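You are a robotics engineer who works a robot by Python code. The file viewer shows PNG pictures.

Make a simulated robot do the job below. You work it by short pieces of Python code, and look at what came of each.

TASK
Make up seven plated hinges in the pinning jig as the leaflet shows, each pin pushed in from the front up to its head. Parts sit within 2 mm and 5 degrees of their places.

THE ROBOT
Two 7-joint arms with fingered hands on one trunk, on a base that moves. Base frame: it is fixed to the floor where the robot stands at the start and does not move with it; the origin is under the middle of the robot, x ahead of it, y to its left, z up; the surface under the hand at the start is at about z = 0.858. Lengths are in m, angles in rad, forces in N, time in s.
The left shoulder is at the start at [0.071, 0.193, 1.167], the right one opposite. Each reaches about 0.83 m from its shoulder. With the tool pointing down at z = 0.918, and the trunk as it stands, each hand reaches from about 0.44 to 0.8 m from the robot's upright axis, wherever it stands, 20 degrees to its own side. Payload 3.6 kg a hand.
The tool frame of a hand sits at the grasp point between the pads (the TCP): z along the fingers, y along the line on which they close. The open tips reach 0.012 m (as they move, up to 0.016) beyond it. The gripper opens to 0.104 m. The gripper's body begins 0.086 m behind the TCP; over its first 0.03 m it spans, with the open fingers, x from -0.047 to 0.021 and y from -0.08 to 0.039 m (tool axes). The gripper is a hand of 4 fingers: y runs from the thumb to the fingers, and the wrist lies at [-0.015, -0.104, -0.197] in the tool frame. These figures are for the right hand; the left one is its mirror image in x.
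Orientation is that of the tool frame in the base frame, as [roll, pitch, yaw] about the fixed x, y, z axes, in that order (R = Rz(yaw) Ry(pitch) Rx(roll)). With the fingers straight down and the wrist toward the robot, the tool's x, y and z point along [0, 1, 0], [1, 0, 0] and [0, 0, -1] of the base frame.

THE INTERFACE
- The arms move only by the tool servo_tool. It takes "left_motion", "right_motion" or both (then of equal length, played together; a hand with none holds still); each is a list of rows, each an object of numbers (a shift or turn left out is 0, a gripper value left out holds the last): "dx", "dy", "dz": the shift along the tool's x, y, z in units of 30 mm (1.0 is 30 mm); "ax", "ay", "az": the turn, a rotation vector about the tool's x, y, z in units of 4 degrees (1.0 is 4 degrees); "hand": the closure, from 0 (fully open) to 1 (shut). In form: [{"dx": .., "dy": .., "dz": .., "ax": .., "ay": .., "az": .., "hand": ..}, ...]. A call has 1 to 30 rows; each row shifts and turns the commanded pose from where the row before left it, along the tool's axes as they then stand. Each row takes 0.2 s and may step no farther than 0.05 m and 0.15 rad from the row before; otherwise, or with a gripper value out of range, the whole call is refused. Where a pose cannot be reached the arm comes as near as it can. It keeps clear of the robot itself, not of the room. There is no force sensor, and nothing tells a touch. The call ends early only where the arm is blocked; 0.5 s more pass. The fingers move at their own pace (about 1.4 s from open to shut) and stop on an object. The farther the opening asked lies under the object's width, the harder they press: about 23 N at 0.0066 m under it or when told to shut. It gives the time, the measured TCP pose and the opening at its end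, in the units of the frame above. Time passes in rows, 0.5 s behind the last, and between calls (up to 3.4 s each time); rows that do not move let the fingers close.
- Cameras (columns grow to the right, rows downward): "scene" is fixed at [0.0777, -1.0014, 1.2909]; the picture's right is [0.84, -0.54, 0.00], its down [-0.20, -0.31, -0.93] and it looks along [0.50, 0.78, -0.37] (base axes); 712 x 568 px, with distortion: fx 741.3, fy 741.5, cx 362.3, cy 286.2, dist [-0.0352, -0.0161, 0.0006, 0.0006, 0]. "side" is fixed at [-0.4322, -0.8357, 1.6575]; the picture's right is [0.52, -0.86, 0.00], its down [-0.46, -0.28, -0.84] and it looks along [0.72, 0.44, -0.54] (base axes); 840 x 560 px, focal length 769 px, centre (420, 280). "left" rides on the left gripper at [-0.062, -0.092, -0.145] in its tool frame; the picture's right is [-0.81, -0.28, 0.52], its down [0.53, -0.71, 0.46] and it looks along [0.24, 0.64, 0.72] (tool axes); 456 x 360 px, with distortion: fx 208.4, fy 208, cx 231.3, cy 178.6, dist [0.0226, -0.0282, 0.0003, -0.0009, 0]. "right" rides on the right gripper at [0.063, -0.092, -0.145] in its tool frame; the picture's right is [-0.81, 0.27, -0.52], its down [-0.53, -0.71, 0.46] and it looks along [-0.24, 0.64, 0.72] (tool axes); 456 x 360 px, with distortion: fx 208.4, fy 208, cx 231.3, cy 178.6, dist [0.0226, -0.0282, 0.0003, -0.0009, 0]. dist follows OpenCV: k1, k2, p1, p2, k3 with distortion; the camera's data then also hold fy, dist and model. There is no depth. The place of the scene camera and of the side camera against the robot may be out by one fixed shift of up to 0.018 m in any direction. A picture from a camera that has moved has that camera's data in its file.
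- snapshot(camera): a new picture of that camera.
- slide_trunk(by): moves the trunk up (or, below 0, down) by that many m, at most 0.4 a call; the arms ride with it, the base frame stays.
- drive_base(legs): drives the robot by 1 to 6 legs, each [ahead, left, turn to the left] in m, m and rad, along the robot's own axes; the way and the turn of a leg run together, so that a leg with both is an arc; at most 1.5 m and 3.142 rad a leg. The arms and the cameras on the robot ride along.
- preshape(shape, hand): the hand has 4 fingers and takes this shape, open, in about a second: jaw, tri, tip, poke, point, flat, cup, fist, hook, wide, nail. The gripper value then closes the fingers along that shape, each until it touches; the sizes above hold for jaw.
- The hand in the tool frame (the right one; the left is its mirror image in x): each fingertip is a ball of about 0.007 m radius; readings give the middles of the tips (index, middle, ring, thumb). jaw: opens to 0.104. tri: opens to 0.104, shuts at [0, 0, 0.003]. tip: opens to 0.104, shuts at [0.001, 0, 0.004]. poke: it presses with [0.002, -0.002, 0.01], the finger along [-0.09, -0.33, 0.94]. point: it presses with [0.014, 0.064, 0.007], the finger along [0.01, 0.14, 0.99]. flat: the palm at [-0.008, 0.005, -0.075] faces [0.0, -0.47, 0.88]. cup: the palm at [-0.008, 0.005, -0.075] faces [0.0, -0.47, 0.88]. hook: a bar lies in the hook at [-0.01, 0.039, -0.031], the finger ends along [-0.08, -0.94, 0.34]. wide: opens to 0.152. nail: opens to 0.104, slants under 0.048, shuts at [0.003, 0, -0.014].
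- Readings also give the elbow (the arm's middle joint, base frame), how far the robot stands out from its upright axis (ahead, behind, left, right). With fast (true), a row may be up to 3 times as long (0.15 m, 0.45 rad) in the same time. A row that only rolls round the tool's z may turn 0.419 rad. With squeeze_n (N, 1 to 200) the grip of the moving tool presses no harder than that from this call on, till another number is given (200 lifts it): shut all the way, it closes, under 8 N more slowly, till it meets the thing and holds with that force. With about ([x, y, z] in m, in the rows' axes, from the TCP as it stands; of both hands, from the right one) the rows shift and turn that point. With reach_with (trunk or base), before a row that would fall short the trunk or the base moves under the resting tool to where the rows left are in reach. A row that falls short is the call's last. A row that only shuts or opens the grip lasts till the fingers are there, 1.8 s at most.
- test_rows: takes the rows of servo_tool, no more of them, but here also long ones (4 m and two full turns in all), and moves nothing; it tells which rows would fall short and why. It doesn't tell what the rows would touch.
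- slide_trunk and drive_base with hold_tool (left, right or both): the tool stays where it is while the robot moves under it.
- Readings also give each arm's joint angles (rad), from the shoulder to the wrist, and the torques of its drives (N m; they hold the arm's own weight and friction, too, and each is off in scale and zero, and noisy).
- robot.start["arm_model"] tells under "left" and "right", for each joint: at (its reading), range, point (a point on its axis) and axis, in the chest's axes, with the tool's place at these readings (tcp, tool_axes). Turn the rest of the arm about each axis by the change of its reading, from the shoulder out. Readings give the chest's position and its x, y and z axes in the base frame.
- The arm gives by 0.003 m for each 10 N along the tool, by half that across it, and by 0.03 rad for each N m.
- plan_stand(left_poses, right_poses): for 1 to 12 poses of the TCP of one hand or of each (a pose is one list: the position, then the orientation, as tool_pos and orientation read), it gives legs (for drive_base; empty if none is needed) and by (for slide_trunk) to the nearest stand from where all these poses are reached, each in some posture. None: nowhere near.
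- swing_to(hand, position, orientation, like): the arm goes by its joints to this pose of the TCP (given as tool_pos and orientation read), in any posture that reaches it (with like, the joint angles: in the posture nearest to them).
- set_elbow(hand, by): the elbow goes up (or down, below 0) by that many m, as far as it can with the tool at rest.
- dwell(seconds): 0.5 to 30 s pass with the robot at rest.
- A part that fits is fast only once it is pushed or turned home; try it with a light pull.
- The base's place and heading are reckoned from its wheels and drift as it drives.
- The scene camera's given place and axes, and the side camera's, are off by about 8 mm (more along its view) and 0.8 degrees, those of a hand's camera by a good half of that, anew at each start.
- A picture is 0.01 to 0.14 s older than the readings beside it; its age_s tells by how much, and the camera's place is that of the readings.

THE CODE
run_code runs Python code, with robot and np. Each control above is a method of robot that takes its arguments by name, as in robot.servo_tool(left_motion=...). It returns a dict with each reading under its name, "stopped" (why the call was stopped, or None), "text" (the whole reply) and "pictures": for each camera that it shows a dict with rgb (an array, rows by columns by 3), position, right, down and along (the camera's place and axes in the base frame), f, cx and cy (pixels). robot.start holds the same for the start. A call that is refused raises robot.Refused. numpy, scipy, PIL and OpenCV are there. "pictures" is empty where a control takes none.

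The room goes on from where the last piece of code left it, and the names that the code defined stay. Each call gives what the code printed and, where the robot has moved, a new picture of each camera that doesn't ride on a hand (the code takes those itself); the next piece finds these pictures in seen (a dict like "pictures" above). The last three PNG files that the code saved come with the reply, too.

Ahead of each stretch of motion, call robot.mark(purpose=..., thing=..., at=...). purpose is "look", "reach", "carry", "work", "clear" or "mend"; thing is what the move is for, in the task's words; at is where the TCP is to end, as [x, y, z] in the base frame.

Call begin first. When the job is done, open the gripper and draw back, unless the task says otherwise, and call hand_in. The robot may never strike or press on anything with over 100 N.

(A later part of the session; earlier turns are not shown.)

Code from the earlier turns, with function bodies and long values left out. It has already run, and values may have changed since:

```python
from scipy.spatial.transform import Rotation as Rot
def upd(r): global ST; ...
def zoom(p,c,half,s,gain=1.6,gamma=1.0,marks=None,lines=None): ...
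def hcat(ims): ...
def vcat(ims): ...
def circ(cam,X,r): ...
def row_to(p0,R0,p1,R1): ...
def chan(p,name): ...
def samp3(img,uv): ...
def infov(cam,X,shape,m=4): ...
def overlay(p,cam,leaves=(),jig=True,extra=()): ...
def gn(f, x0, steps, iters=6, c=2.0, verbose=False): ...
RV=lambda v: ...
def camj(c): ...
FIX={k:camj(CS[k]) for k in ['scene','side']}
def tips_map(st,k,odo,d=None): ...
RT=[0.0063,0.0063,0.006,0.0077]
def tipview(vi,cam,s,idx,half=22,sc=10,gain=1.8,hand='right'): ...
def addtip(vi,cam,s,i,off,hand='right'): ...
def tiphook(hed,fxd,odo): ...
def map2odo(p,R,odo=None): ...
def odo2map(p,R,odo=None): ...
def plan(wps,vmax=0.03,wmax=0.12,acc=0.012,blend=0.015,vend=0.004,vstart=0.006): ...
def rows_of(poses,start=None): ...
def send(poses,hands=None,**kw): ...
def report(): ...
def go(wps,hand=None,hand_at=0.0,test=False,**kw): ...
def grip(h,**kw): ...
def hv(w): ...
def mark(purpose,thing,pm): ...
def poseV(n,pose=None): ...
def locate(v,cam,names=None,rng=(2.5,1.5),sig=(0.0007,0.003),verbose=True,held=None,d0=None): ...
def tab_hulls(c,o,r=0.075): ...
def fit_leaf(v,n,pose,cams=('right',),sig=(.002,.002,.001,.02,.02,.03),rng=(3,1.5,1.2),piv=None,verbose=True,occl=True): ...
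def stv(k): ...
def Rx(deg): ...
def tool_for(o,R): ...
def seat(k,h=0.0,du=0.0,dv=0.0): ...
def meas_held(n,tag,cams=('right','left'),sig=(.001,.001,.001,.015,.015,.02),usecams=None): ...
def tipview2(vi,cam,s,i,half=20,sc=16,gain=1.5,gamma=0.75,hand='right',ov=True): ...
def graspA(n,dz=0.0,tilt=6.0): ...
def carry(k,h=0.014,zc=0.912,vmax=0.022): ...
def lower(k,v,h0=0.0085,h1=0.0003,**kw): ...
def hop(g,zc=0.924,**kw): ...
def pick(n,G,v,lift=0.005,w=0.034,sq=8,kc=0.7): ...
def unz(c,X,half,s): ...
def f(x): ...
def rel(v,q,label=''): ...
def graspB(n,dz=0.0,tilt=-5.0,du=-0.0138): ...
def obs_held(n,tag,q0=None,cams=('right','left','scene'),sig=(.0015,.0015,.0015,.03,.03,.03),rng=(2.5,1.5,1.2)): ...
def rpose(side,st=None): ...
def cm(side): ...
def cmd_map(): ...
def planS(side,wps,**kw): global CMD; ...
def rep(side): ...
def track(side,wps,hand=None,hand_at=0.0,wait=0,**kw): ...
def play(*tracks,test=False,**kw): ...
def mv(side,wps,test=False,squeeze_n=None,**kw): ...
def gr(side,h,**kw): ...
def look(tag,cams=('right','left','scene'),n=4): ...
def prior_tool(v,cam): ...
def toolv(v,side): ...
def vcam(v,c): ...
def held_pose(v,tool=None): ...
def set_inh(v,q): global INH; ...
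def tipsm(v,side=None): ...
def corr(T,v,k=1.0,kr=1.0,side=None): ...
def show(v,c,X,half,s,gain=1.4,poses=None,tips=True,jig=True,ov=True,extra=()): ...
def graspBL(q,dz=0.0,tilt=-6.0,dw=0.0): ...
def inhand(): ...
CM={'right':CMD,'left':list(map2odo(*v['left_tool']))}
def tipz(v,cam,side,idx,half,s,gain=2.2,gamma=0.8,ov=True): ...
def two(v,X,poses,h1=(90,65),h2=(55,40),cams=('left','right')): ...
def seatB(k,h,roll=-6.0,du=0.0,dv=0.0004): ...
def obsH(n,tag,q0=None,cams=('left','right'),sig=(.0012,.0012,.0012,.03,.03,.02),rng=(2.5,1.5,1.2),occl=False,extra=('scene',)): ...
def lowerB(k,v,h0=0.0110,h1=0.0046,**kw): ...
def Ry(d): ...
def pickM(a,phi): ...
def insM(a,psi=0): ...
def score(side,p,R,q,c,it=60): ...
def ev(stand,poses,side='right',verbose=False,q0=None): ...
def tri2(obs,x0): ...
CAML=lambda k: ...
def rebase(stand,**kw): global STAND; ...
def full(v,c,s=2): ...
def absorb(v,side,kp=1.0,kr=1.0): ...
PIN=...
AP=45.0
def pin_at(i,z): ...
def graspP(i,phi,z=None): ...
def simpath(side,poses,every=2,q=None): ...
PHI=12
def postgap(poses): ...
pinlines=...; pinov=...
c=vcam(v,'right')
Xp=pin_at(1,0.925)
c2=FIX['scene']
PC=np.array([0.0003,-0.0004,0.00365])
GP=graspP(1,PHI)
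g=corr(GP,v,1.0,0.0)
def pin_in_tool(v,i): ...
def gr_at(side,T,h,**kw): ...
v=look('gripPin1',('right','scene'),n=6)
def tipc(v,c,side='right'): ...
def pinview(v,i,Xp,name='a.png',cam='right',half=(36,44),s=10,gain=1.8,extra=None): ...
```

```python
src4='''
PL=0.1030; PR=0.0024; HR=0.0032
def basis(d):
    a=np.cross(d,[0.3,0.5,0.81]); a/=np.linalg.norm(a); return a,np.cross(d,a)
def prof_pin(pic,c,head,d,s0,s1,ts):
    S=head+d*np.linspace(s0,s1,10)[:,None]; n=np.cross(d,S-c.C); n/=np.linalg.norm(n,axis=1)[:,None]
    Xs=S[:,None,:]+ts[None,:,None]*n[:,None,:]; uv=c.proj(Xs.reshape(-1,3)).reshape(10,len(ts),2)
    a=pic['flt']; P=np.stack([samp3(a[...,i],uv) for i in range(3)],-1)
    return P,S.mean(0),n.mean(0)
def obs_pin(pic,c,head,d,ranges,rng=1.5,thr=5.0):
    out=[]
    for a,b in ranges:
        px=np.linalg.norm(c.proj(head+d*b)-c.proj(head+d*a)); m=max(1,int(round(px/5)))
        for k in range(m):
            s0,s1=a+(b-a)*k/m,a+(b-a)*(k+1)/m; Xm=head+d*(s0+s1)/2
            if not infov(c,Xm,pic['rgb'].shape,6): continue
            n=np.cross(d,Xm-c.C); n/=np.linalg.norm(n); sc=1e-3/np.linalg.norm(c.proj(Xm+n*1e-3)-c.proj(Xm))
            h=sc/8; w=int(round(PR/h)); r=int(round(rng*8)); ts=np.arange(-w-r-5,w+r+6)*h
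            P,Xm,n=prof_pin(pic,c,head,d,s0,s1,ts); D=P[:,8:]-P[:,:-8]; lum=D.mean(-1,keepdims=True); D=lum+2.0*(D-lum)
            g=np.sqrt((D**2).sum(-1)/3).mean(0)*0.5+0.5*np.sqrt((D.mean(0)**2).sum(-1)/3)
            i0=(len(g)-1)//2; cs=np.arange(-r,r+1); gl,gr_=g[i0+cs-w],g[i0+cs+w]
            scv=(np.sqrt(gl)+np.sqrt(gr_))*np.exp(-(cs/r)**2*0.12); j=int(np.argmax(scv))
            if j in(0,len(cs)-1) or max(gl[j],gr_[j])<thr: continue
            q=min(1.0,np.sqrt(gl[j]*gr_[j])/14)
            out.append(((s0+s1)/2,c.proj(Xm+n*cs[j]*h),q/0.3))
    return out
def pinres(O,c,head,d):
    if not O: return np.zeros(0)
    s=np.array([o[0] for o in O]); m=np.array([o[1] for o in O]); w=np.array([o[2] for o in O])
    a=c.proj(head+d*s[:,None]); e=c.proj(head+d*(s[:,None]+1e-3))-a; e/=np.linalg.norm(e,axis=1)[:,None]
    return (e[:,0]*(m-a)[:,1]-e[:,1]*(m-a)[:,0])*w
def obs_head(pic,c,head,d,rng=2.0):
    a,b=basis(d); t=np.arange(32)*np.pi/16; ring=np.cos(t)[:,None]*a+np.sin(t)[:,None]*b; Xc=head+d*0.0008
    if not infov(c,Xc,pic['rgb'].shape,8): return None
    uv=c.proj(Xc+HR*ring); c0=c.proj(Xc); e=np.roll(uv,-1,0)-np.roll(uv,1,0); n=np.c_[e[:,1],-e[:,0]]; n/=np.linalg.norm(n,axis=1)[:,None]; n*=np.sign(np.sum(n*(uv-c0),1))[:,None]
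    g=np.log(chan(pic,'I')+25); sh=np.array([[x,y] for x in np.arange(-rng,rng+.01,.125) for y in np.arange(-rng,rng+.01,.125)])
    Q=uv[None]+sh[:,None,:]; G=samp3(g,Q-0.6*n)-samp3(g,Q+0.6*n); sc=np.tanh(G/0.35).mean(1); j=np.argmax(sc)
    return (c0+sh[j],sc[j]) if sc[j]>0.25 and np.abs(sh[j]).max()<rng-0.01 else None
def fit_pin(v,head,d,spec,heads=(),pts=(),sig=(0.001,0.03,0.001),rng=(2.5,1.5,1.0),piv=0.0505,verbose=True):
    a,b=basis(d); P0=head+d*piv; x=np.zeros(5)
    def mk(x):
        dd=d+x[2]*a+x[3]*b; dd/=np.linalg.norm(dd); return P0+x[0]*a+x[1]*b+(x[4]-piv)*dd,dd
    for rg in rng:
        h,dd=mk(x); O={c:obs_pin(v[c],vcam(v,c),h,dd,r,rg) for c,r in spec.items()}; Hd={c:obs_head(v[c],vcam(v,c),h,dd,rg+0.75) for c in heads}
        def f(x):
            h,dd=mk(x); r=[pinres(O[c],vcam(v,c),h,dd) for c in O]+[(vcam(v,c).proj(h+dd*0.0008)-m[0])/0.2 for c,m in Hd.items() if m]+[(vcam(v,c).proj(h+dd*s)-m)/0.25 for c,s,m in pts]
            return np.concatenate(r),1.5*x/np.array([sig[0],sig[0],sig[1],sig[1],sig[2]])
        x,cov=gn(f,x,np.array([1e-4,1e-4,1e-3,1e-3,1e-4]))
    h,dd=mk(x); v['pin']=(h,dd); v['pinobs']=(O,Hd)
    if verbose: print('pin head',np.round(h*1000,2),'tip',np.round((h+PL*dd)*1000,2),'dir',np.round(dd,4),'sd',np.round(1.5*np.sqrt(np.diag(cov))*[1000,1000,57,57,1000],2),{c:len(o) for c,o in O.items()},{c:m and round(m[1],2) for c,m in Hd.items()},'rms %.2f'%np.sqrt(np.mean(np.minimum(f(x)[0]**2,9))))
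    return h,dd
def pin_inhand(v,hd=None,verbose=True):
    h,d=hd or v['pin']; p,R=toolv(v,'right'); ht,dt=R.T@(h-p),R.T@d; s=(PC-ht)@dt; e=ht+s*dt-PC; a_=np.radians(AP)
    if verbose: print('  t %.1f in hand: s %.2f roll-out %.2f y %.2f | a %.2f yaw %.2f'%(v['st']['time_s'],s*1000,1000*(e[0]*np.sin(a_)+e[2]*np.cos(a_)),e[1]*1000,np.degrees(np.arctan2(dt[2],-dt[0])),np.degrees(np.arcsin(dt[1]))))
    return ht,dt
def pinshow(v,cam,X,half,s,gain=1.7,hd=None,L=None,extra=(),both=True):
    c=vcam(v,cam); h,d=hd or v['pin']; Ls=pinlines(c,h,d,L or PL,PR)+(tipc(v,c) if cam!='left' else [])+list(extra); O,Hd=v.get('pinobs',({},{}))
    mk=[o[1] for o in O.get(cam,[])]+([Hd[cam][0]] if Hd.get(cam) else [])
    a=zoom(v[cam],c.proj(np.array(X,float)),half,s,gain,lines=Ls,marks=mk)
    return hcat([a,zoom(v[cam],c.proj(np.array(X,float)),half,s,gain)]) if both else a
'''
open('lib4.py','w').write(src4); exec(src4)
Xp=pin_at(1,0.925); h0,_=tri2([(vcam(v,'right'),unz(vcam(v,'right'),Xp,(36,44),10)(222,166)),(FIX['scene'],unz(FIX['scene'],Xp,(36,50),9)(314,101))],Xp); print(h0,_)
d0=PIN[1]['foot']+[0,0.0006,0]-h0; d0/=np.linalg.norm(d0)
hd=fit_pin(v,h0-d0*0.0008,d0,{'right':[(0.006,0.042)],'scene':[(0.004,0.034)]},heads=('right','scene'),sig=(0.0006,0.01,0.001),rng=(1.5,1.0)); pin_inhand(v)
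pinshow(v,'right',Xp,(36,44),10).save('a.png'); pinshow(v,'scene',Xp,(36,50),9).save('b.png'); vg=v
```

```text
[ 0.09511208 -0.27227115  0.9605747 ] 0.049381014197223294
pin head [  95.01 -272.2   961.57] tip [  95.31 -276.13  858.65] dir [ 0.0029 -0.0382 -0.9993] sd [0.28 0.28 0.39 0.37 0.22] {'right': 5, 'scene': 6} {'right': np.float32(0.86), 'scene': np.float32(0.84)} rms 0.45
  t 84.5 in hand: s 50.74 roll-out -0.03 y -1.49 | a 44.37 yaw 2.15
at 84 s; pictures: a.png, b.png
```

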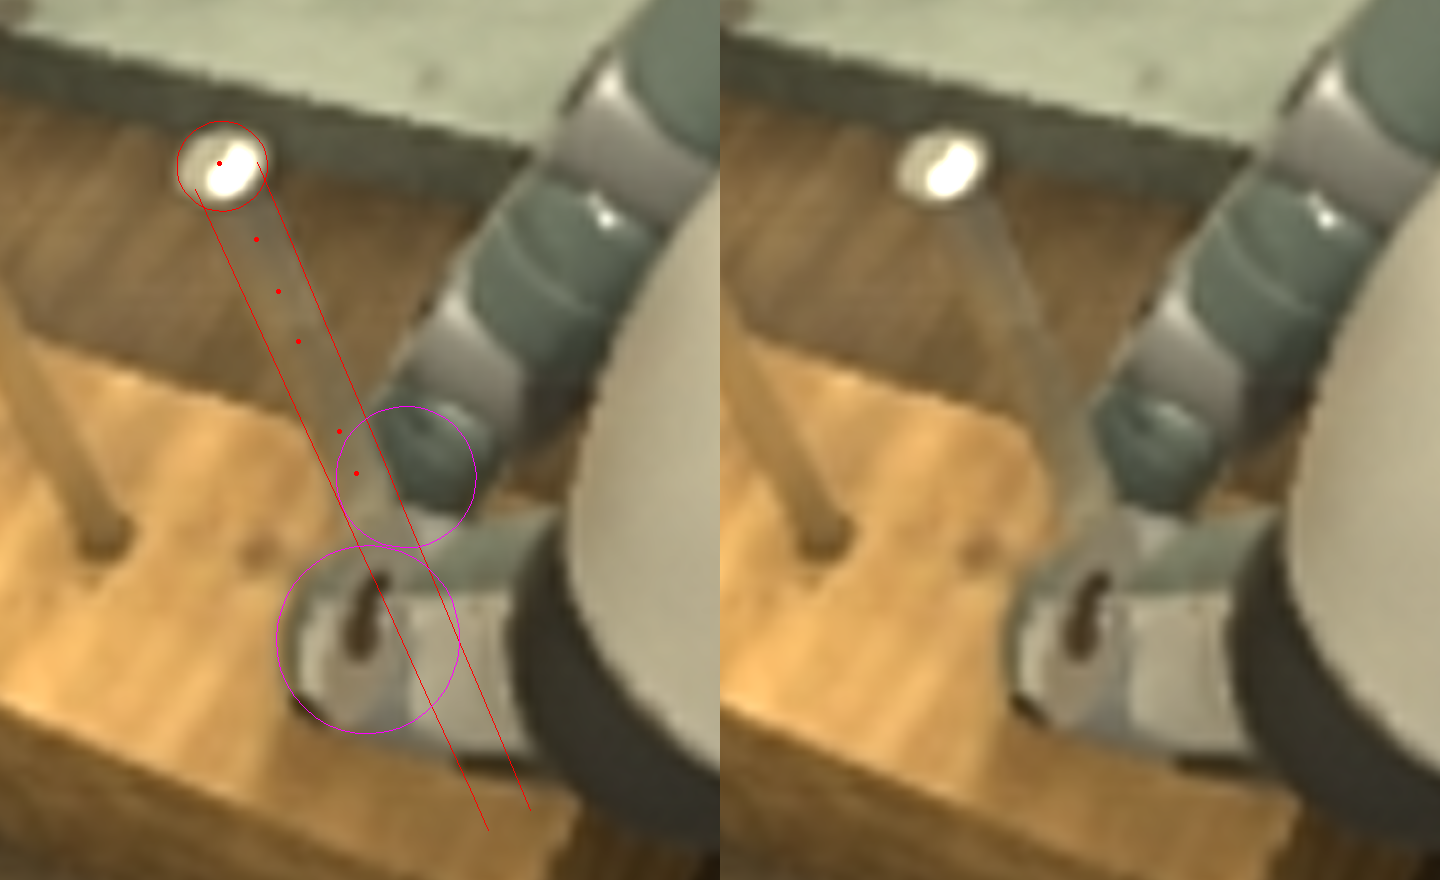

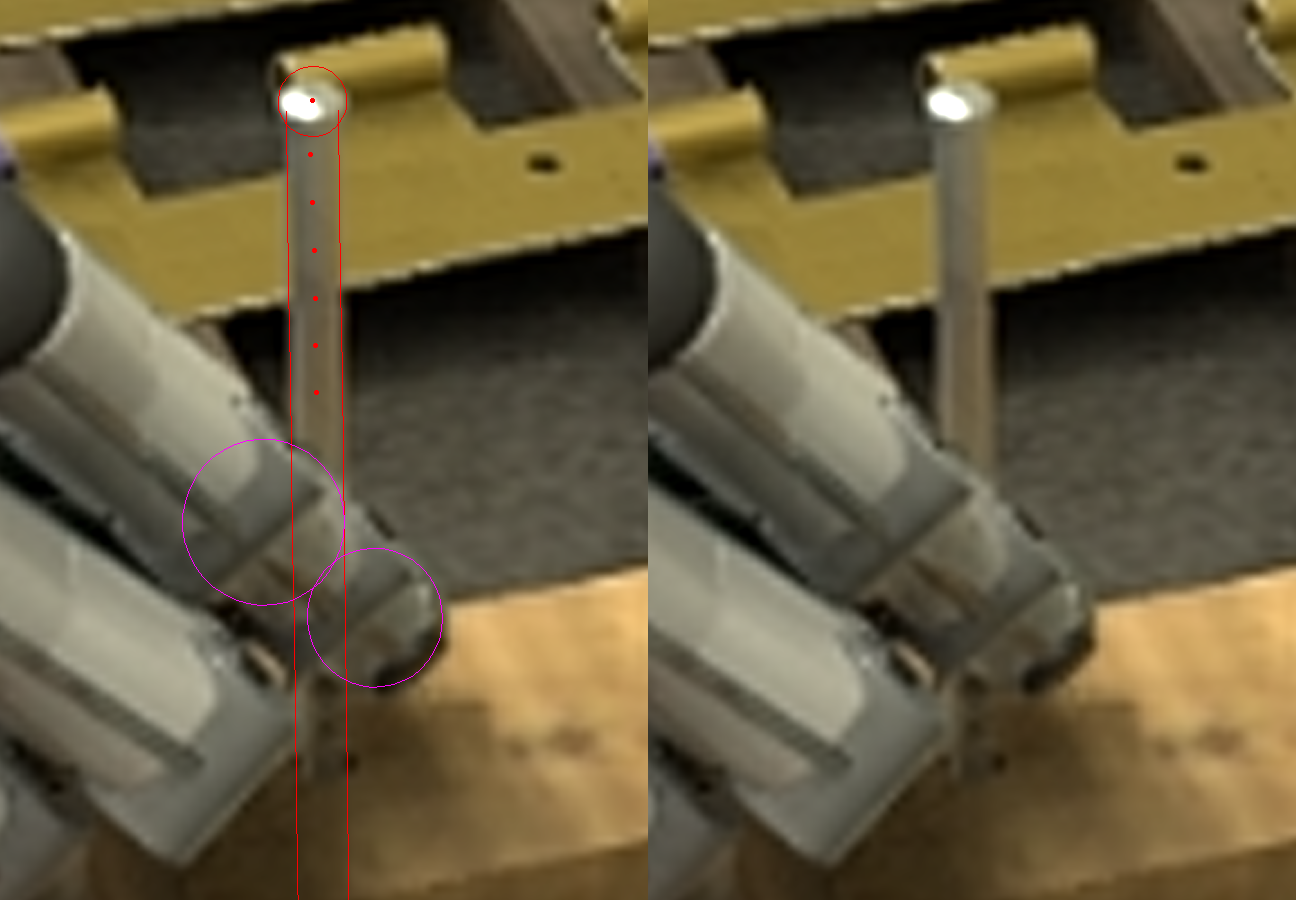

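```python
p0,R0=cm('right'); mark('carry','hinge pin',[-0.068,stv(1),0.8905])
sh=R0@np.array([0,0.0013,0])
mv('right',[(p0+sh+[0,0,0.002],R0),(p0+sh+[0,0,0.021],R0)],vmax=0.012,blend=0.001)
def pin_pred(v,ih): p,R=toolv(v,'right'); return p+R@ih[0],R@ih[1]
IH=pin_inhand(vg,verbose=False)
v=look('liftPin1',('right','scene'),n=6); locate(v,'right',rng=(4,2,1.5),sig=(0.002,0.006))
h,d=pin_pred(v,IH); hd=fit_pin(v,h,d,{'right':[(0.006,0.040)],'scene':[(0.004,0.034),(0.072,0.088)]},heads=('right','scene'),sig=(0.0008,0.03,0.001),rng=(3,1.5,1.0)); IH=pin_inhand(v)
Xp=hd[0]+hd[1]*0.045
pinshow(v,'right',Xp,(36,48),10).save('a.png'); pinshow(v,'scene',Xp,(36,60),8).save('b.png')
```

```text
right t 85.5 tcp [  87.9 -283.9  933.7] meas-cmd mm [-3.7 -5.3  0.1] mrad [-0.1 -1.3 -4.7] width 0.0 elbow [-0.3  -0.39  1.08]
   q [1.51, 1.0, -1.18, 1.82, 0.3, -1.39, 2.5] tips [[0.6, 6.3, 5.0], [-7.8, -4.2, -54.8], [-0.1, -10.9, 3.0]]
right seen-prior mm [ 2.32  0.16 -0.14] mrad [ 4.2 -4.2  9.3] sd [0.18 0.25 0.47 3.83 2.66 0.76] n 138 128 rms 0.91
pin head [  97.95 -274.42  981.1 ] tip [  94.91 -277.69  878.2 ] dir [-0.0295 -0.0317 -0.9991] sd [0.18 0.54 0.26 0.69 0.2 ] {'right': 6, 'scene': 10} {'right': np.float32(0.59), 'scene': np.float32(0.73)} rms 0.41
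  t 85.5 in hand: s 50.08 roll-out 0.15 y -1.36 | a 42.67 yaw 1.59
at 86 s; pictures: scene, side, a.png, b.png
```

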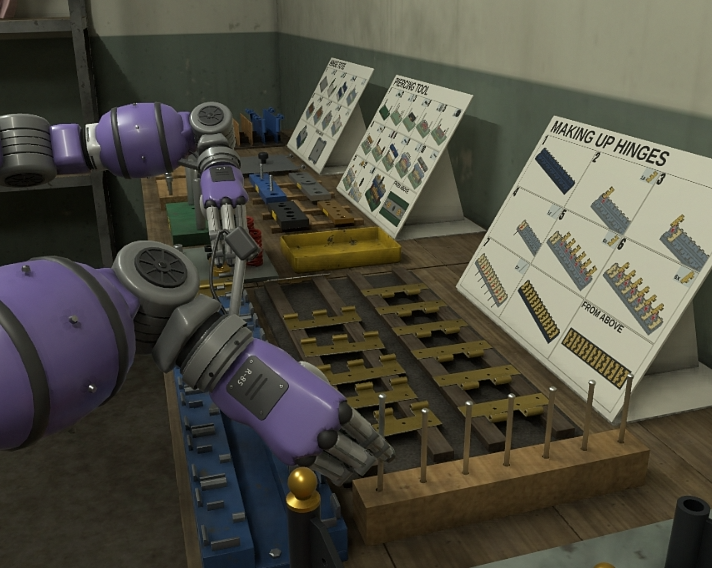

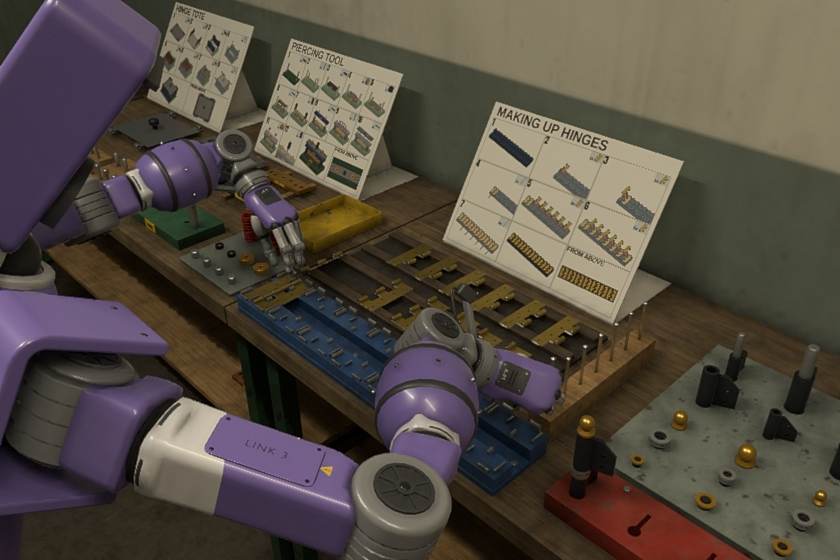

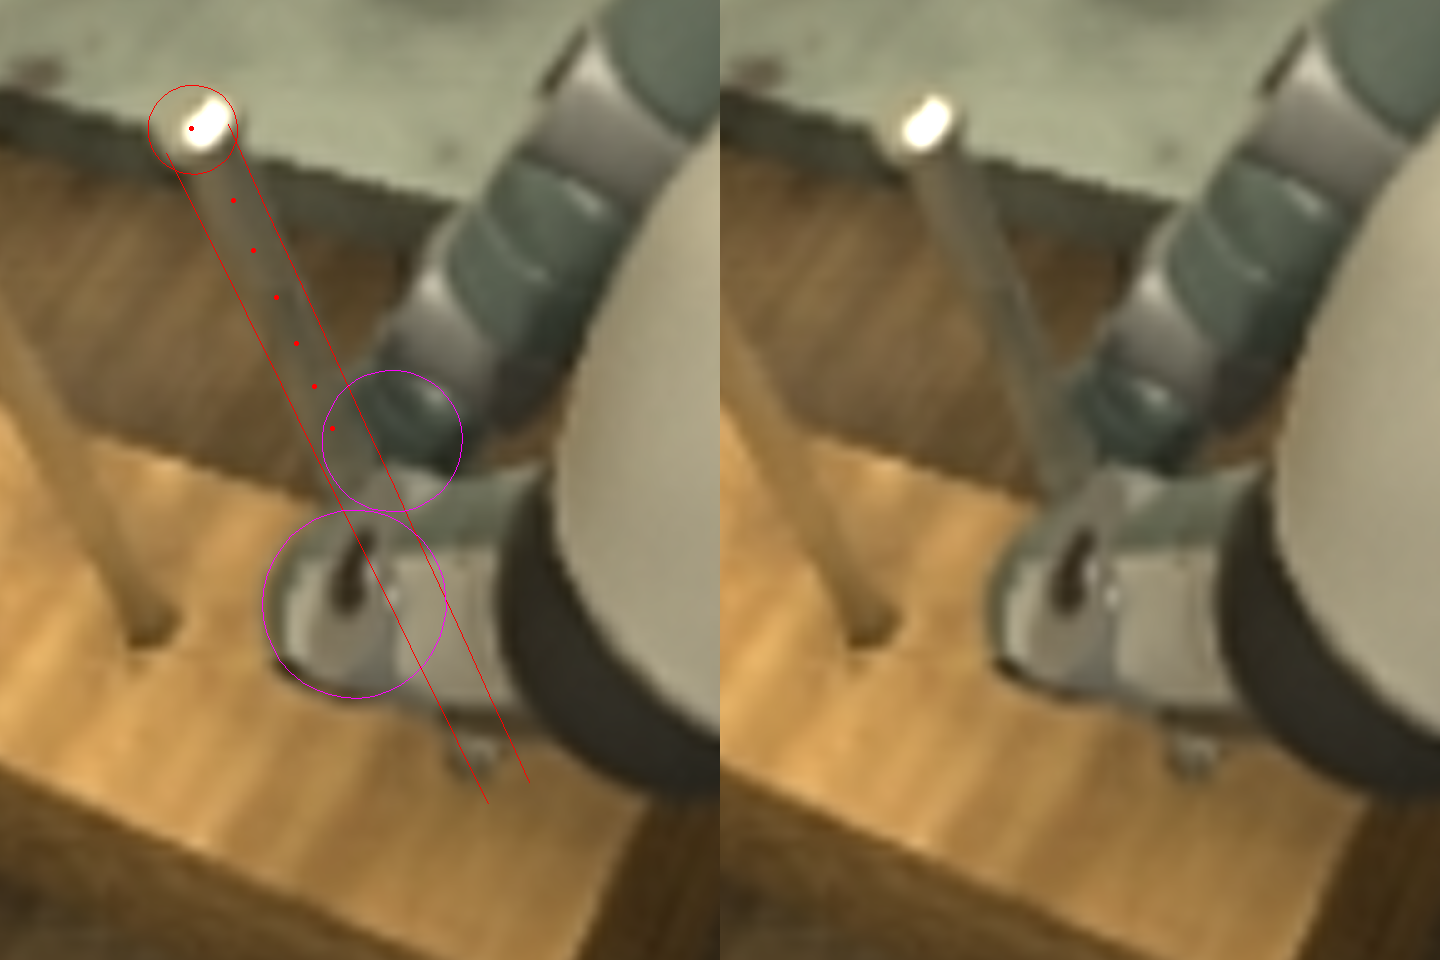

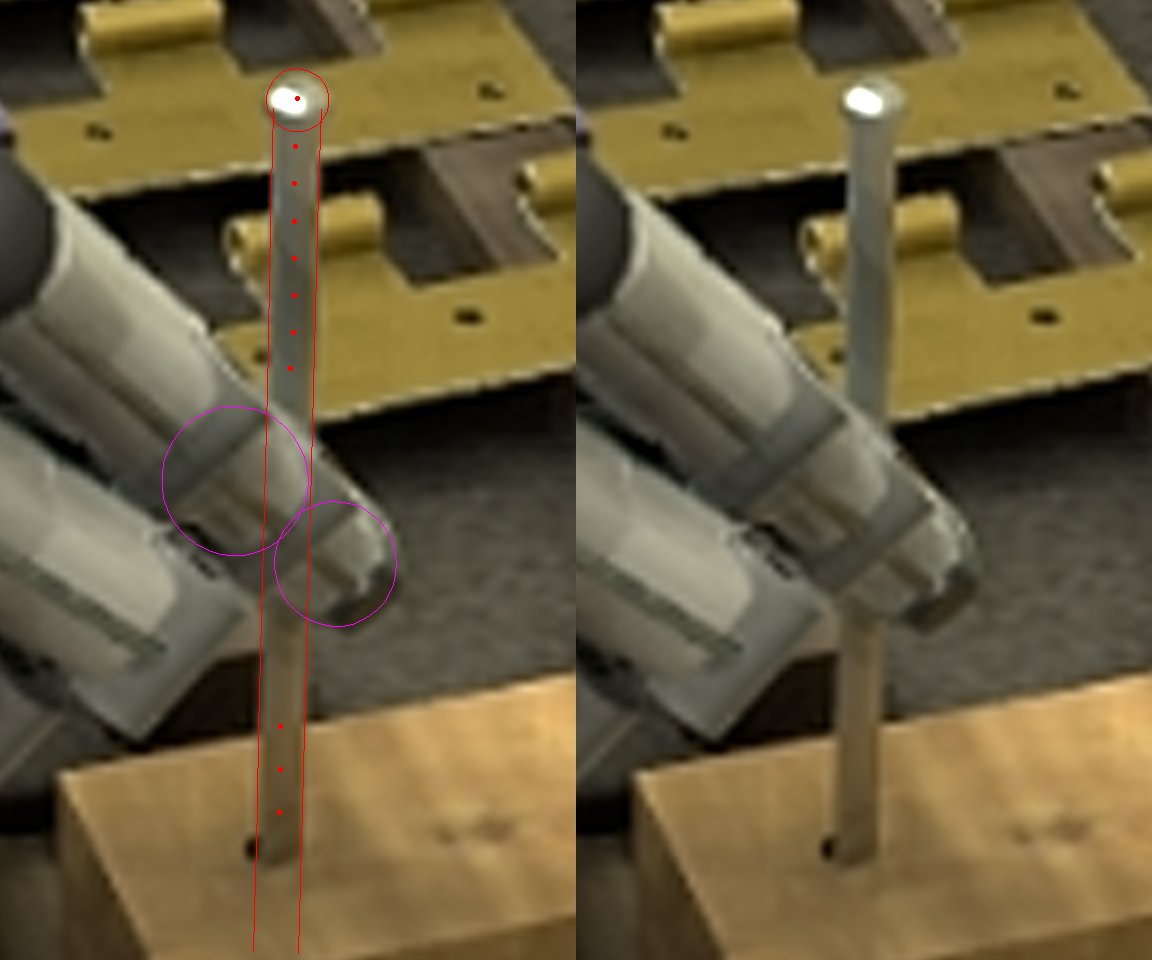

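```python
absorb(v,'right',0.8,[0.2,0.2,0.2])
p0,R0=cm('right'); RI=insM(AP)
def slerp(Ra,Rb,t): return Ra@RV(Rot.from_matrix(Ra.T@Rb).as_rotvec()*t)
print(np.degrees(Rot.from_matrix(R0.T@RI).as_rotvec()))
wps=[(p0+[0,0,0.032],R0),(np.array([0.035,-0.07,0.965]),slerp(R0,RI,0.5)),(np.array([-0.028,0.185,0.918]),RI)]
tR=track('right',wps,vmax=0.06,wmax=0.26,acc=0.02,blend=0.012,vstart=0.012,vend=0.008)
simpath('right',tR[1],every=2); print([np.round((odo2map(*p)[0]+odo2map(*p)[1]@(IH[0]+PL*IH[1]))*1000).astype(int).tolist() for p in tR[1]])
r=play(tR,test=True)
```

```text
[   0.07952463  -12.8681785  -170.99432533]
0 tcp [  94 -278  955] wrist [ -75 -208 1084] elbow [-302 -388 1076] m 0.57 e 0.0000 [ 1.53  0.98 -1.13  1.82  0.33 -1.43  2.44]
2 tcp [  78 -222  965] wrist [-112 -170 1071] elbow [-305 -387 1069] m 0.53 e 0.0000 [ 1.5   0.98 -1.18  1.99  0.12 -1.42  2.22]
4 tcp [  58 -151  965] wrist [-148 -136 1050] elbow [-303 -382 1061] m 0.40 e 0.0000 [ 1.49  0.96 -1.28  2.11 -0.09 -1.31  1.91]
6 tcp [ 38 -79 965] wrist [-168 -110 1045] elbow [-291 -374 1062] m 0.34 e 0.0000 [ 1.53  0.92 -1.38  2.18 -0.18 -1.16  1.55]
8 tcp [ 16   6 951] wrist [-174  -66 1043] elbow [-259 -345 1063] m 0.35 e 0.0000 [ 1.62  0.79 -1.51  2.17 -0.13 -1.02  1.13]
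10 tcp [ -5  93 935] wrist [-168   -6 1051] elbow [-213 -293 1084] m 0.43 e 0.0000 [ 1.77  0.59 -1.64  2.08  0.09 -0.93  0.7 ]
12 tcp [-21 156 923] wrist [-160   51 1062] elbow [-181 -237 1109] m 0.55 e 0.0000 [ 1.89  0.39 -1.73  1.96  0.34 -0.87  0.37]
14 tcp [-28 185 918] wrist [-157   81 1068] elbow [-172 -207 1115] m 0.62 e 0.0000 [ 1.91  0.29 -1.73  1.89  0.48 -0.86  0.17]
[[94, -278, 900], [89, -262, 910], [82, -236, 912], [76, -209, 916], [72, -180, 920], [69, -148, 926], [65, -115, 933], [62, -72, 934], [57, -26, 933], [52, 23, 931], [46, 73, 928], [40, 116, 925], [34, 149, 921], [30, 172, 919], [27, 185, 917]]
15 rows: every row is in reach
at 86 s; pictures: scene, side
```

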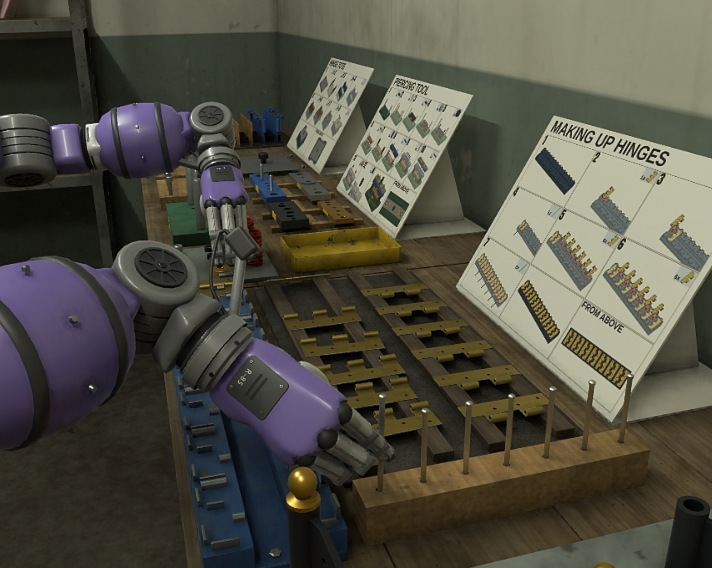

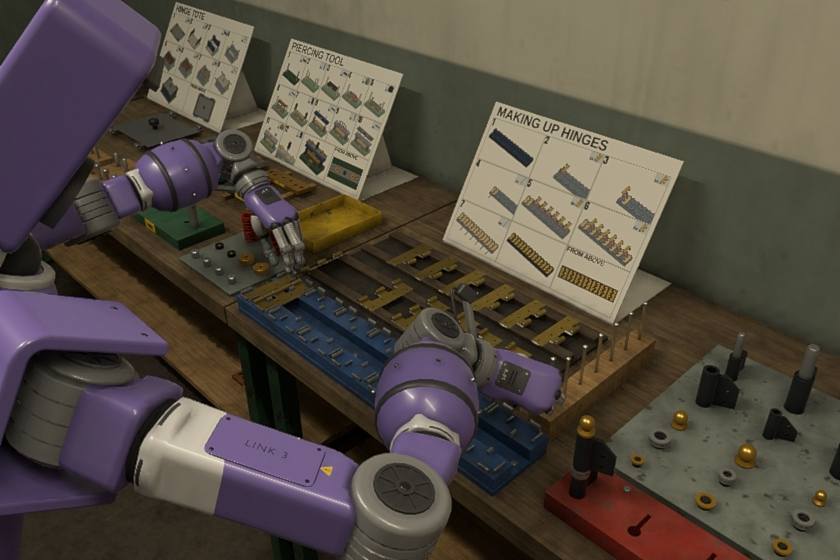

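```python
first=[map2odo(p0+[0,0,0.012],R0)]
play(('right',first+tR[1],{}),fast=True)
v=look('chkPin1',('right','left','scene'),n=6); locate(v,'right',rng=(5,3,1.5),sig=(0.002,0.006)); locate(v,'left',sig=(0.001,0.004))
h,d=pin_pred(v,IH); Xp=h+d*0.0515; v['pin']=(h,d)
pinshow(v,'right',Xp,(44,56),8).save('a.png'); pinshow(v,'left',Xp,(60,44),6).save('b.png'); pinshow(v,'scene',Xp,(50,30),7).save('c.png')
```

```text
right t 89.2 tcp [-30.8 180.7 919.2] meas-cmd mm [-2.8 -4.3  1.2] mrad [-3.3 -3.3 -0.7] width 0.0 elbow [-0.17 -0.18  1.2 ]
   q [2.2, 0.21, -2.04, 1.9, 0.38, -0.74, 0.58] tips [[1.8, 7.1, 4.6], [-7.7, -3.1, -53.4], [0.0, -9.1, 2.5]]
right seen-prior mm [-3.37  1.19  0.11] mrad [ 0.1 -2.2  7.9] sd [0.37 0.18 0.23 1.63 1.39 1.35] n 260 113 rms 0.88
left seen-prior mm [-0.43  0.09 -0.59] mrad [ 1.5 -1.  -0.9] sd [0.13 0.24 0.32 1.78 1.14 0.97] n 247 281 rms 0.95
at 89 s; pictures: scene, side, a.png, b.png, c.png
```

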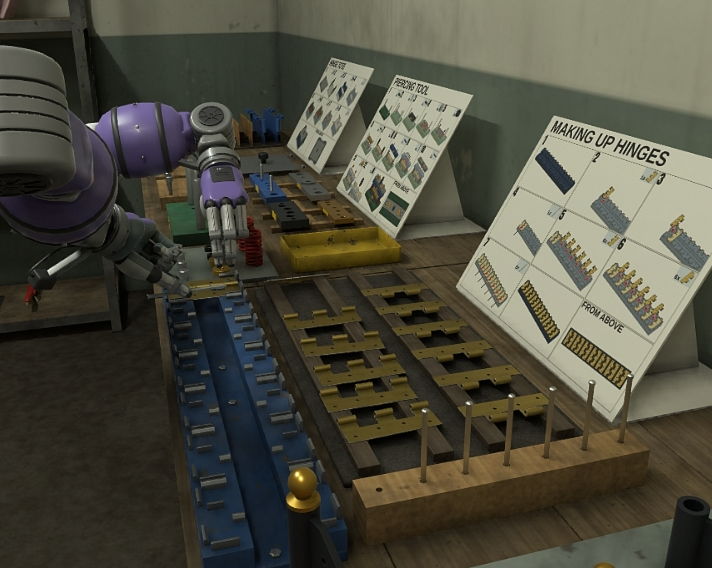

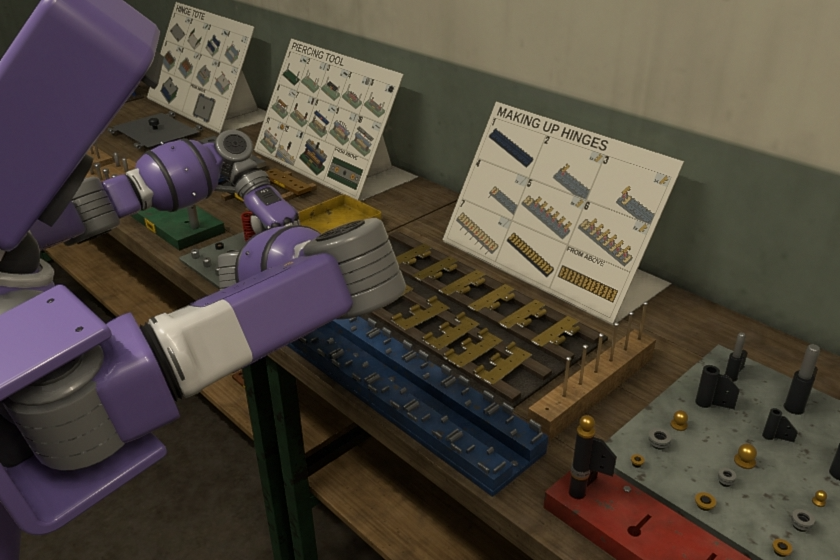

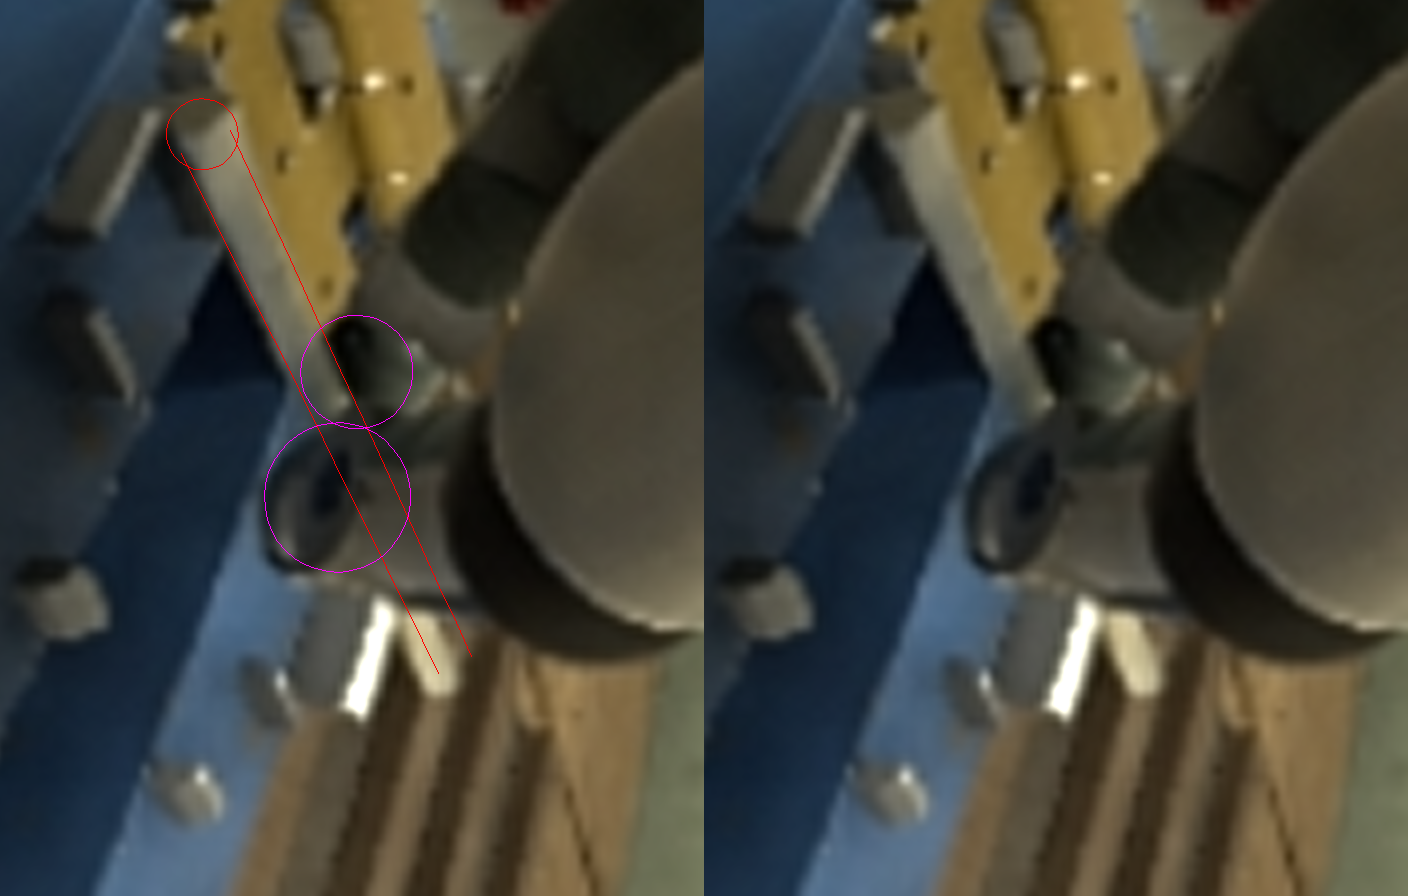

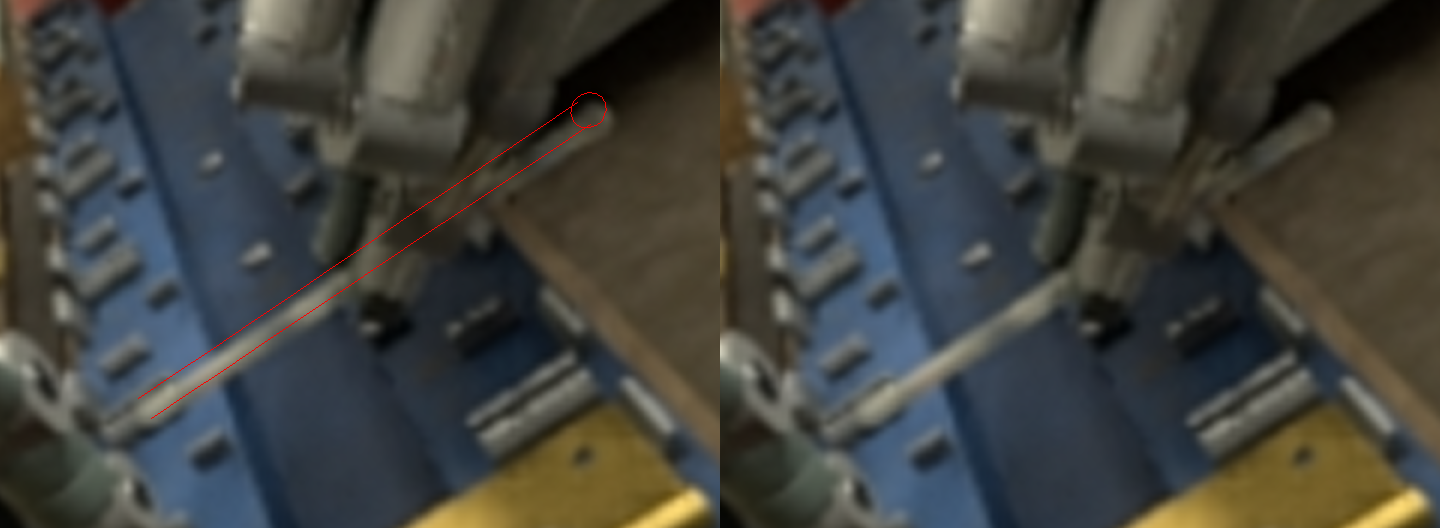

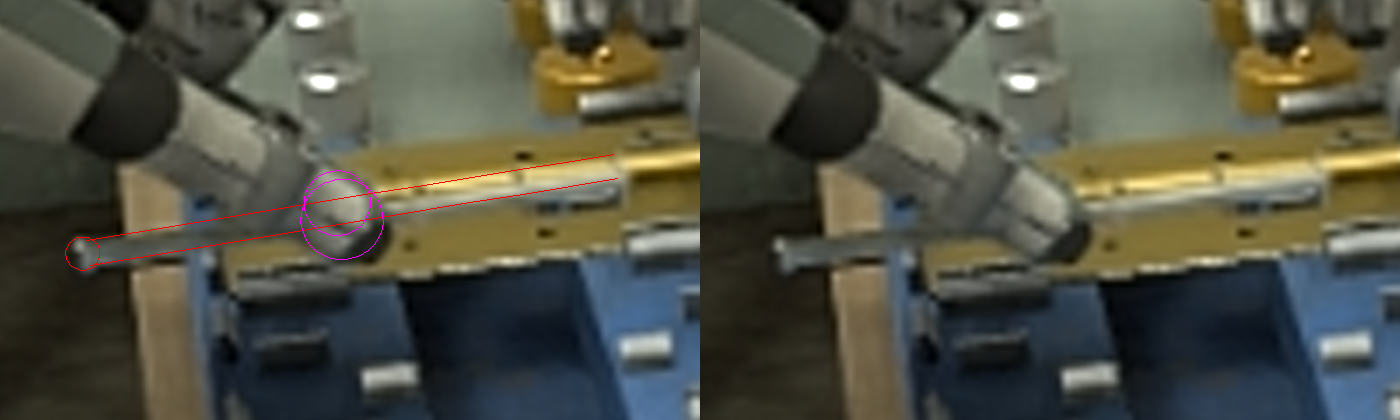

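```python
d1=d+[0,0,-0.03]; d1/=np.linalg.norm(d1); P0=h+d*0.0505+[0,0.001,-0.001]
hd=fit_pin(v,P0-d1*0.0505,d1,{'right':[(0.008,0.040),(0.089,0.098)],'left':[(0.004,0.020),(0.062,0.095)],'scene':[(0.004,0.022),(0.062,0.095)]},heads=(),sig=(0.002,0.04,0.001),rng=(3,2,1.2,1.0)); IH2=pin_inhand(v)
Xp=hd[0]+hd[1]*0.0515
pinshow(v,'right',Xp,(34,48),10).save('a.png'); vcat([pinshow(v,'left',Xp,(50,34),14,both=False),zoom(v['left'],vcam(v,'left').proj(Xp),(50,34),14,2.2)]).save('b.png'); vcat([pinshow(v,'scene',Xp,(48,16),14,both=False),zoom(v['scene'],vcam(v,'scene').proj(Xp),(48,16),14,1.7)]).save('c.png')
```

```text
pin head [-78.93 184.27 911.51] tip [ 23.83 188.5  917.15] dir [0.9977 0.0411 0.0548] sd [0.24 0.18 0.43 0.33 1.  ] {'right': 6, 'left': 9, 'scene': 8} {} rms 0.91
  t 89.2 in hand: s 50.10 roll-out 1.07 y 0.52 | a 41.98 yaw 1.90
at 89 s; pictures: a.png, b.png, c.png
```

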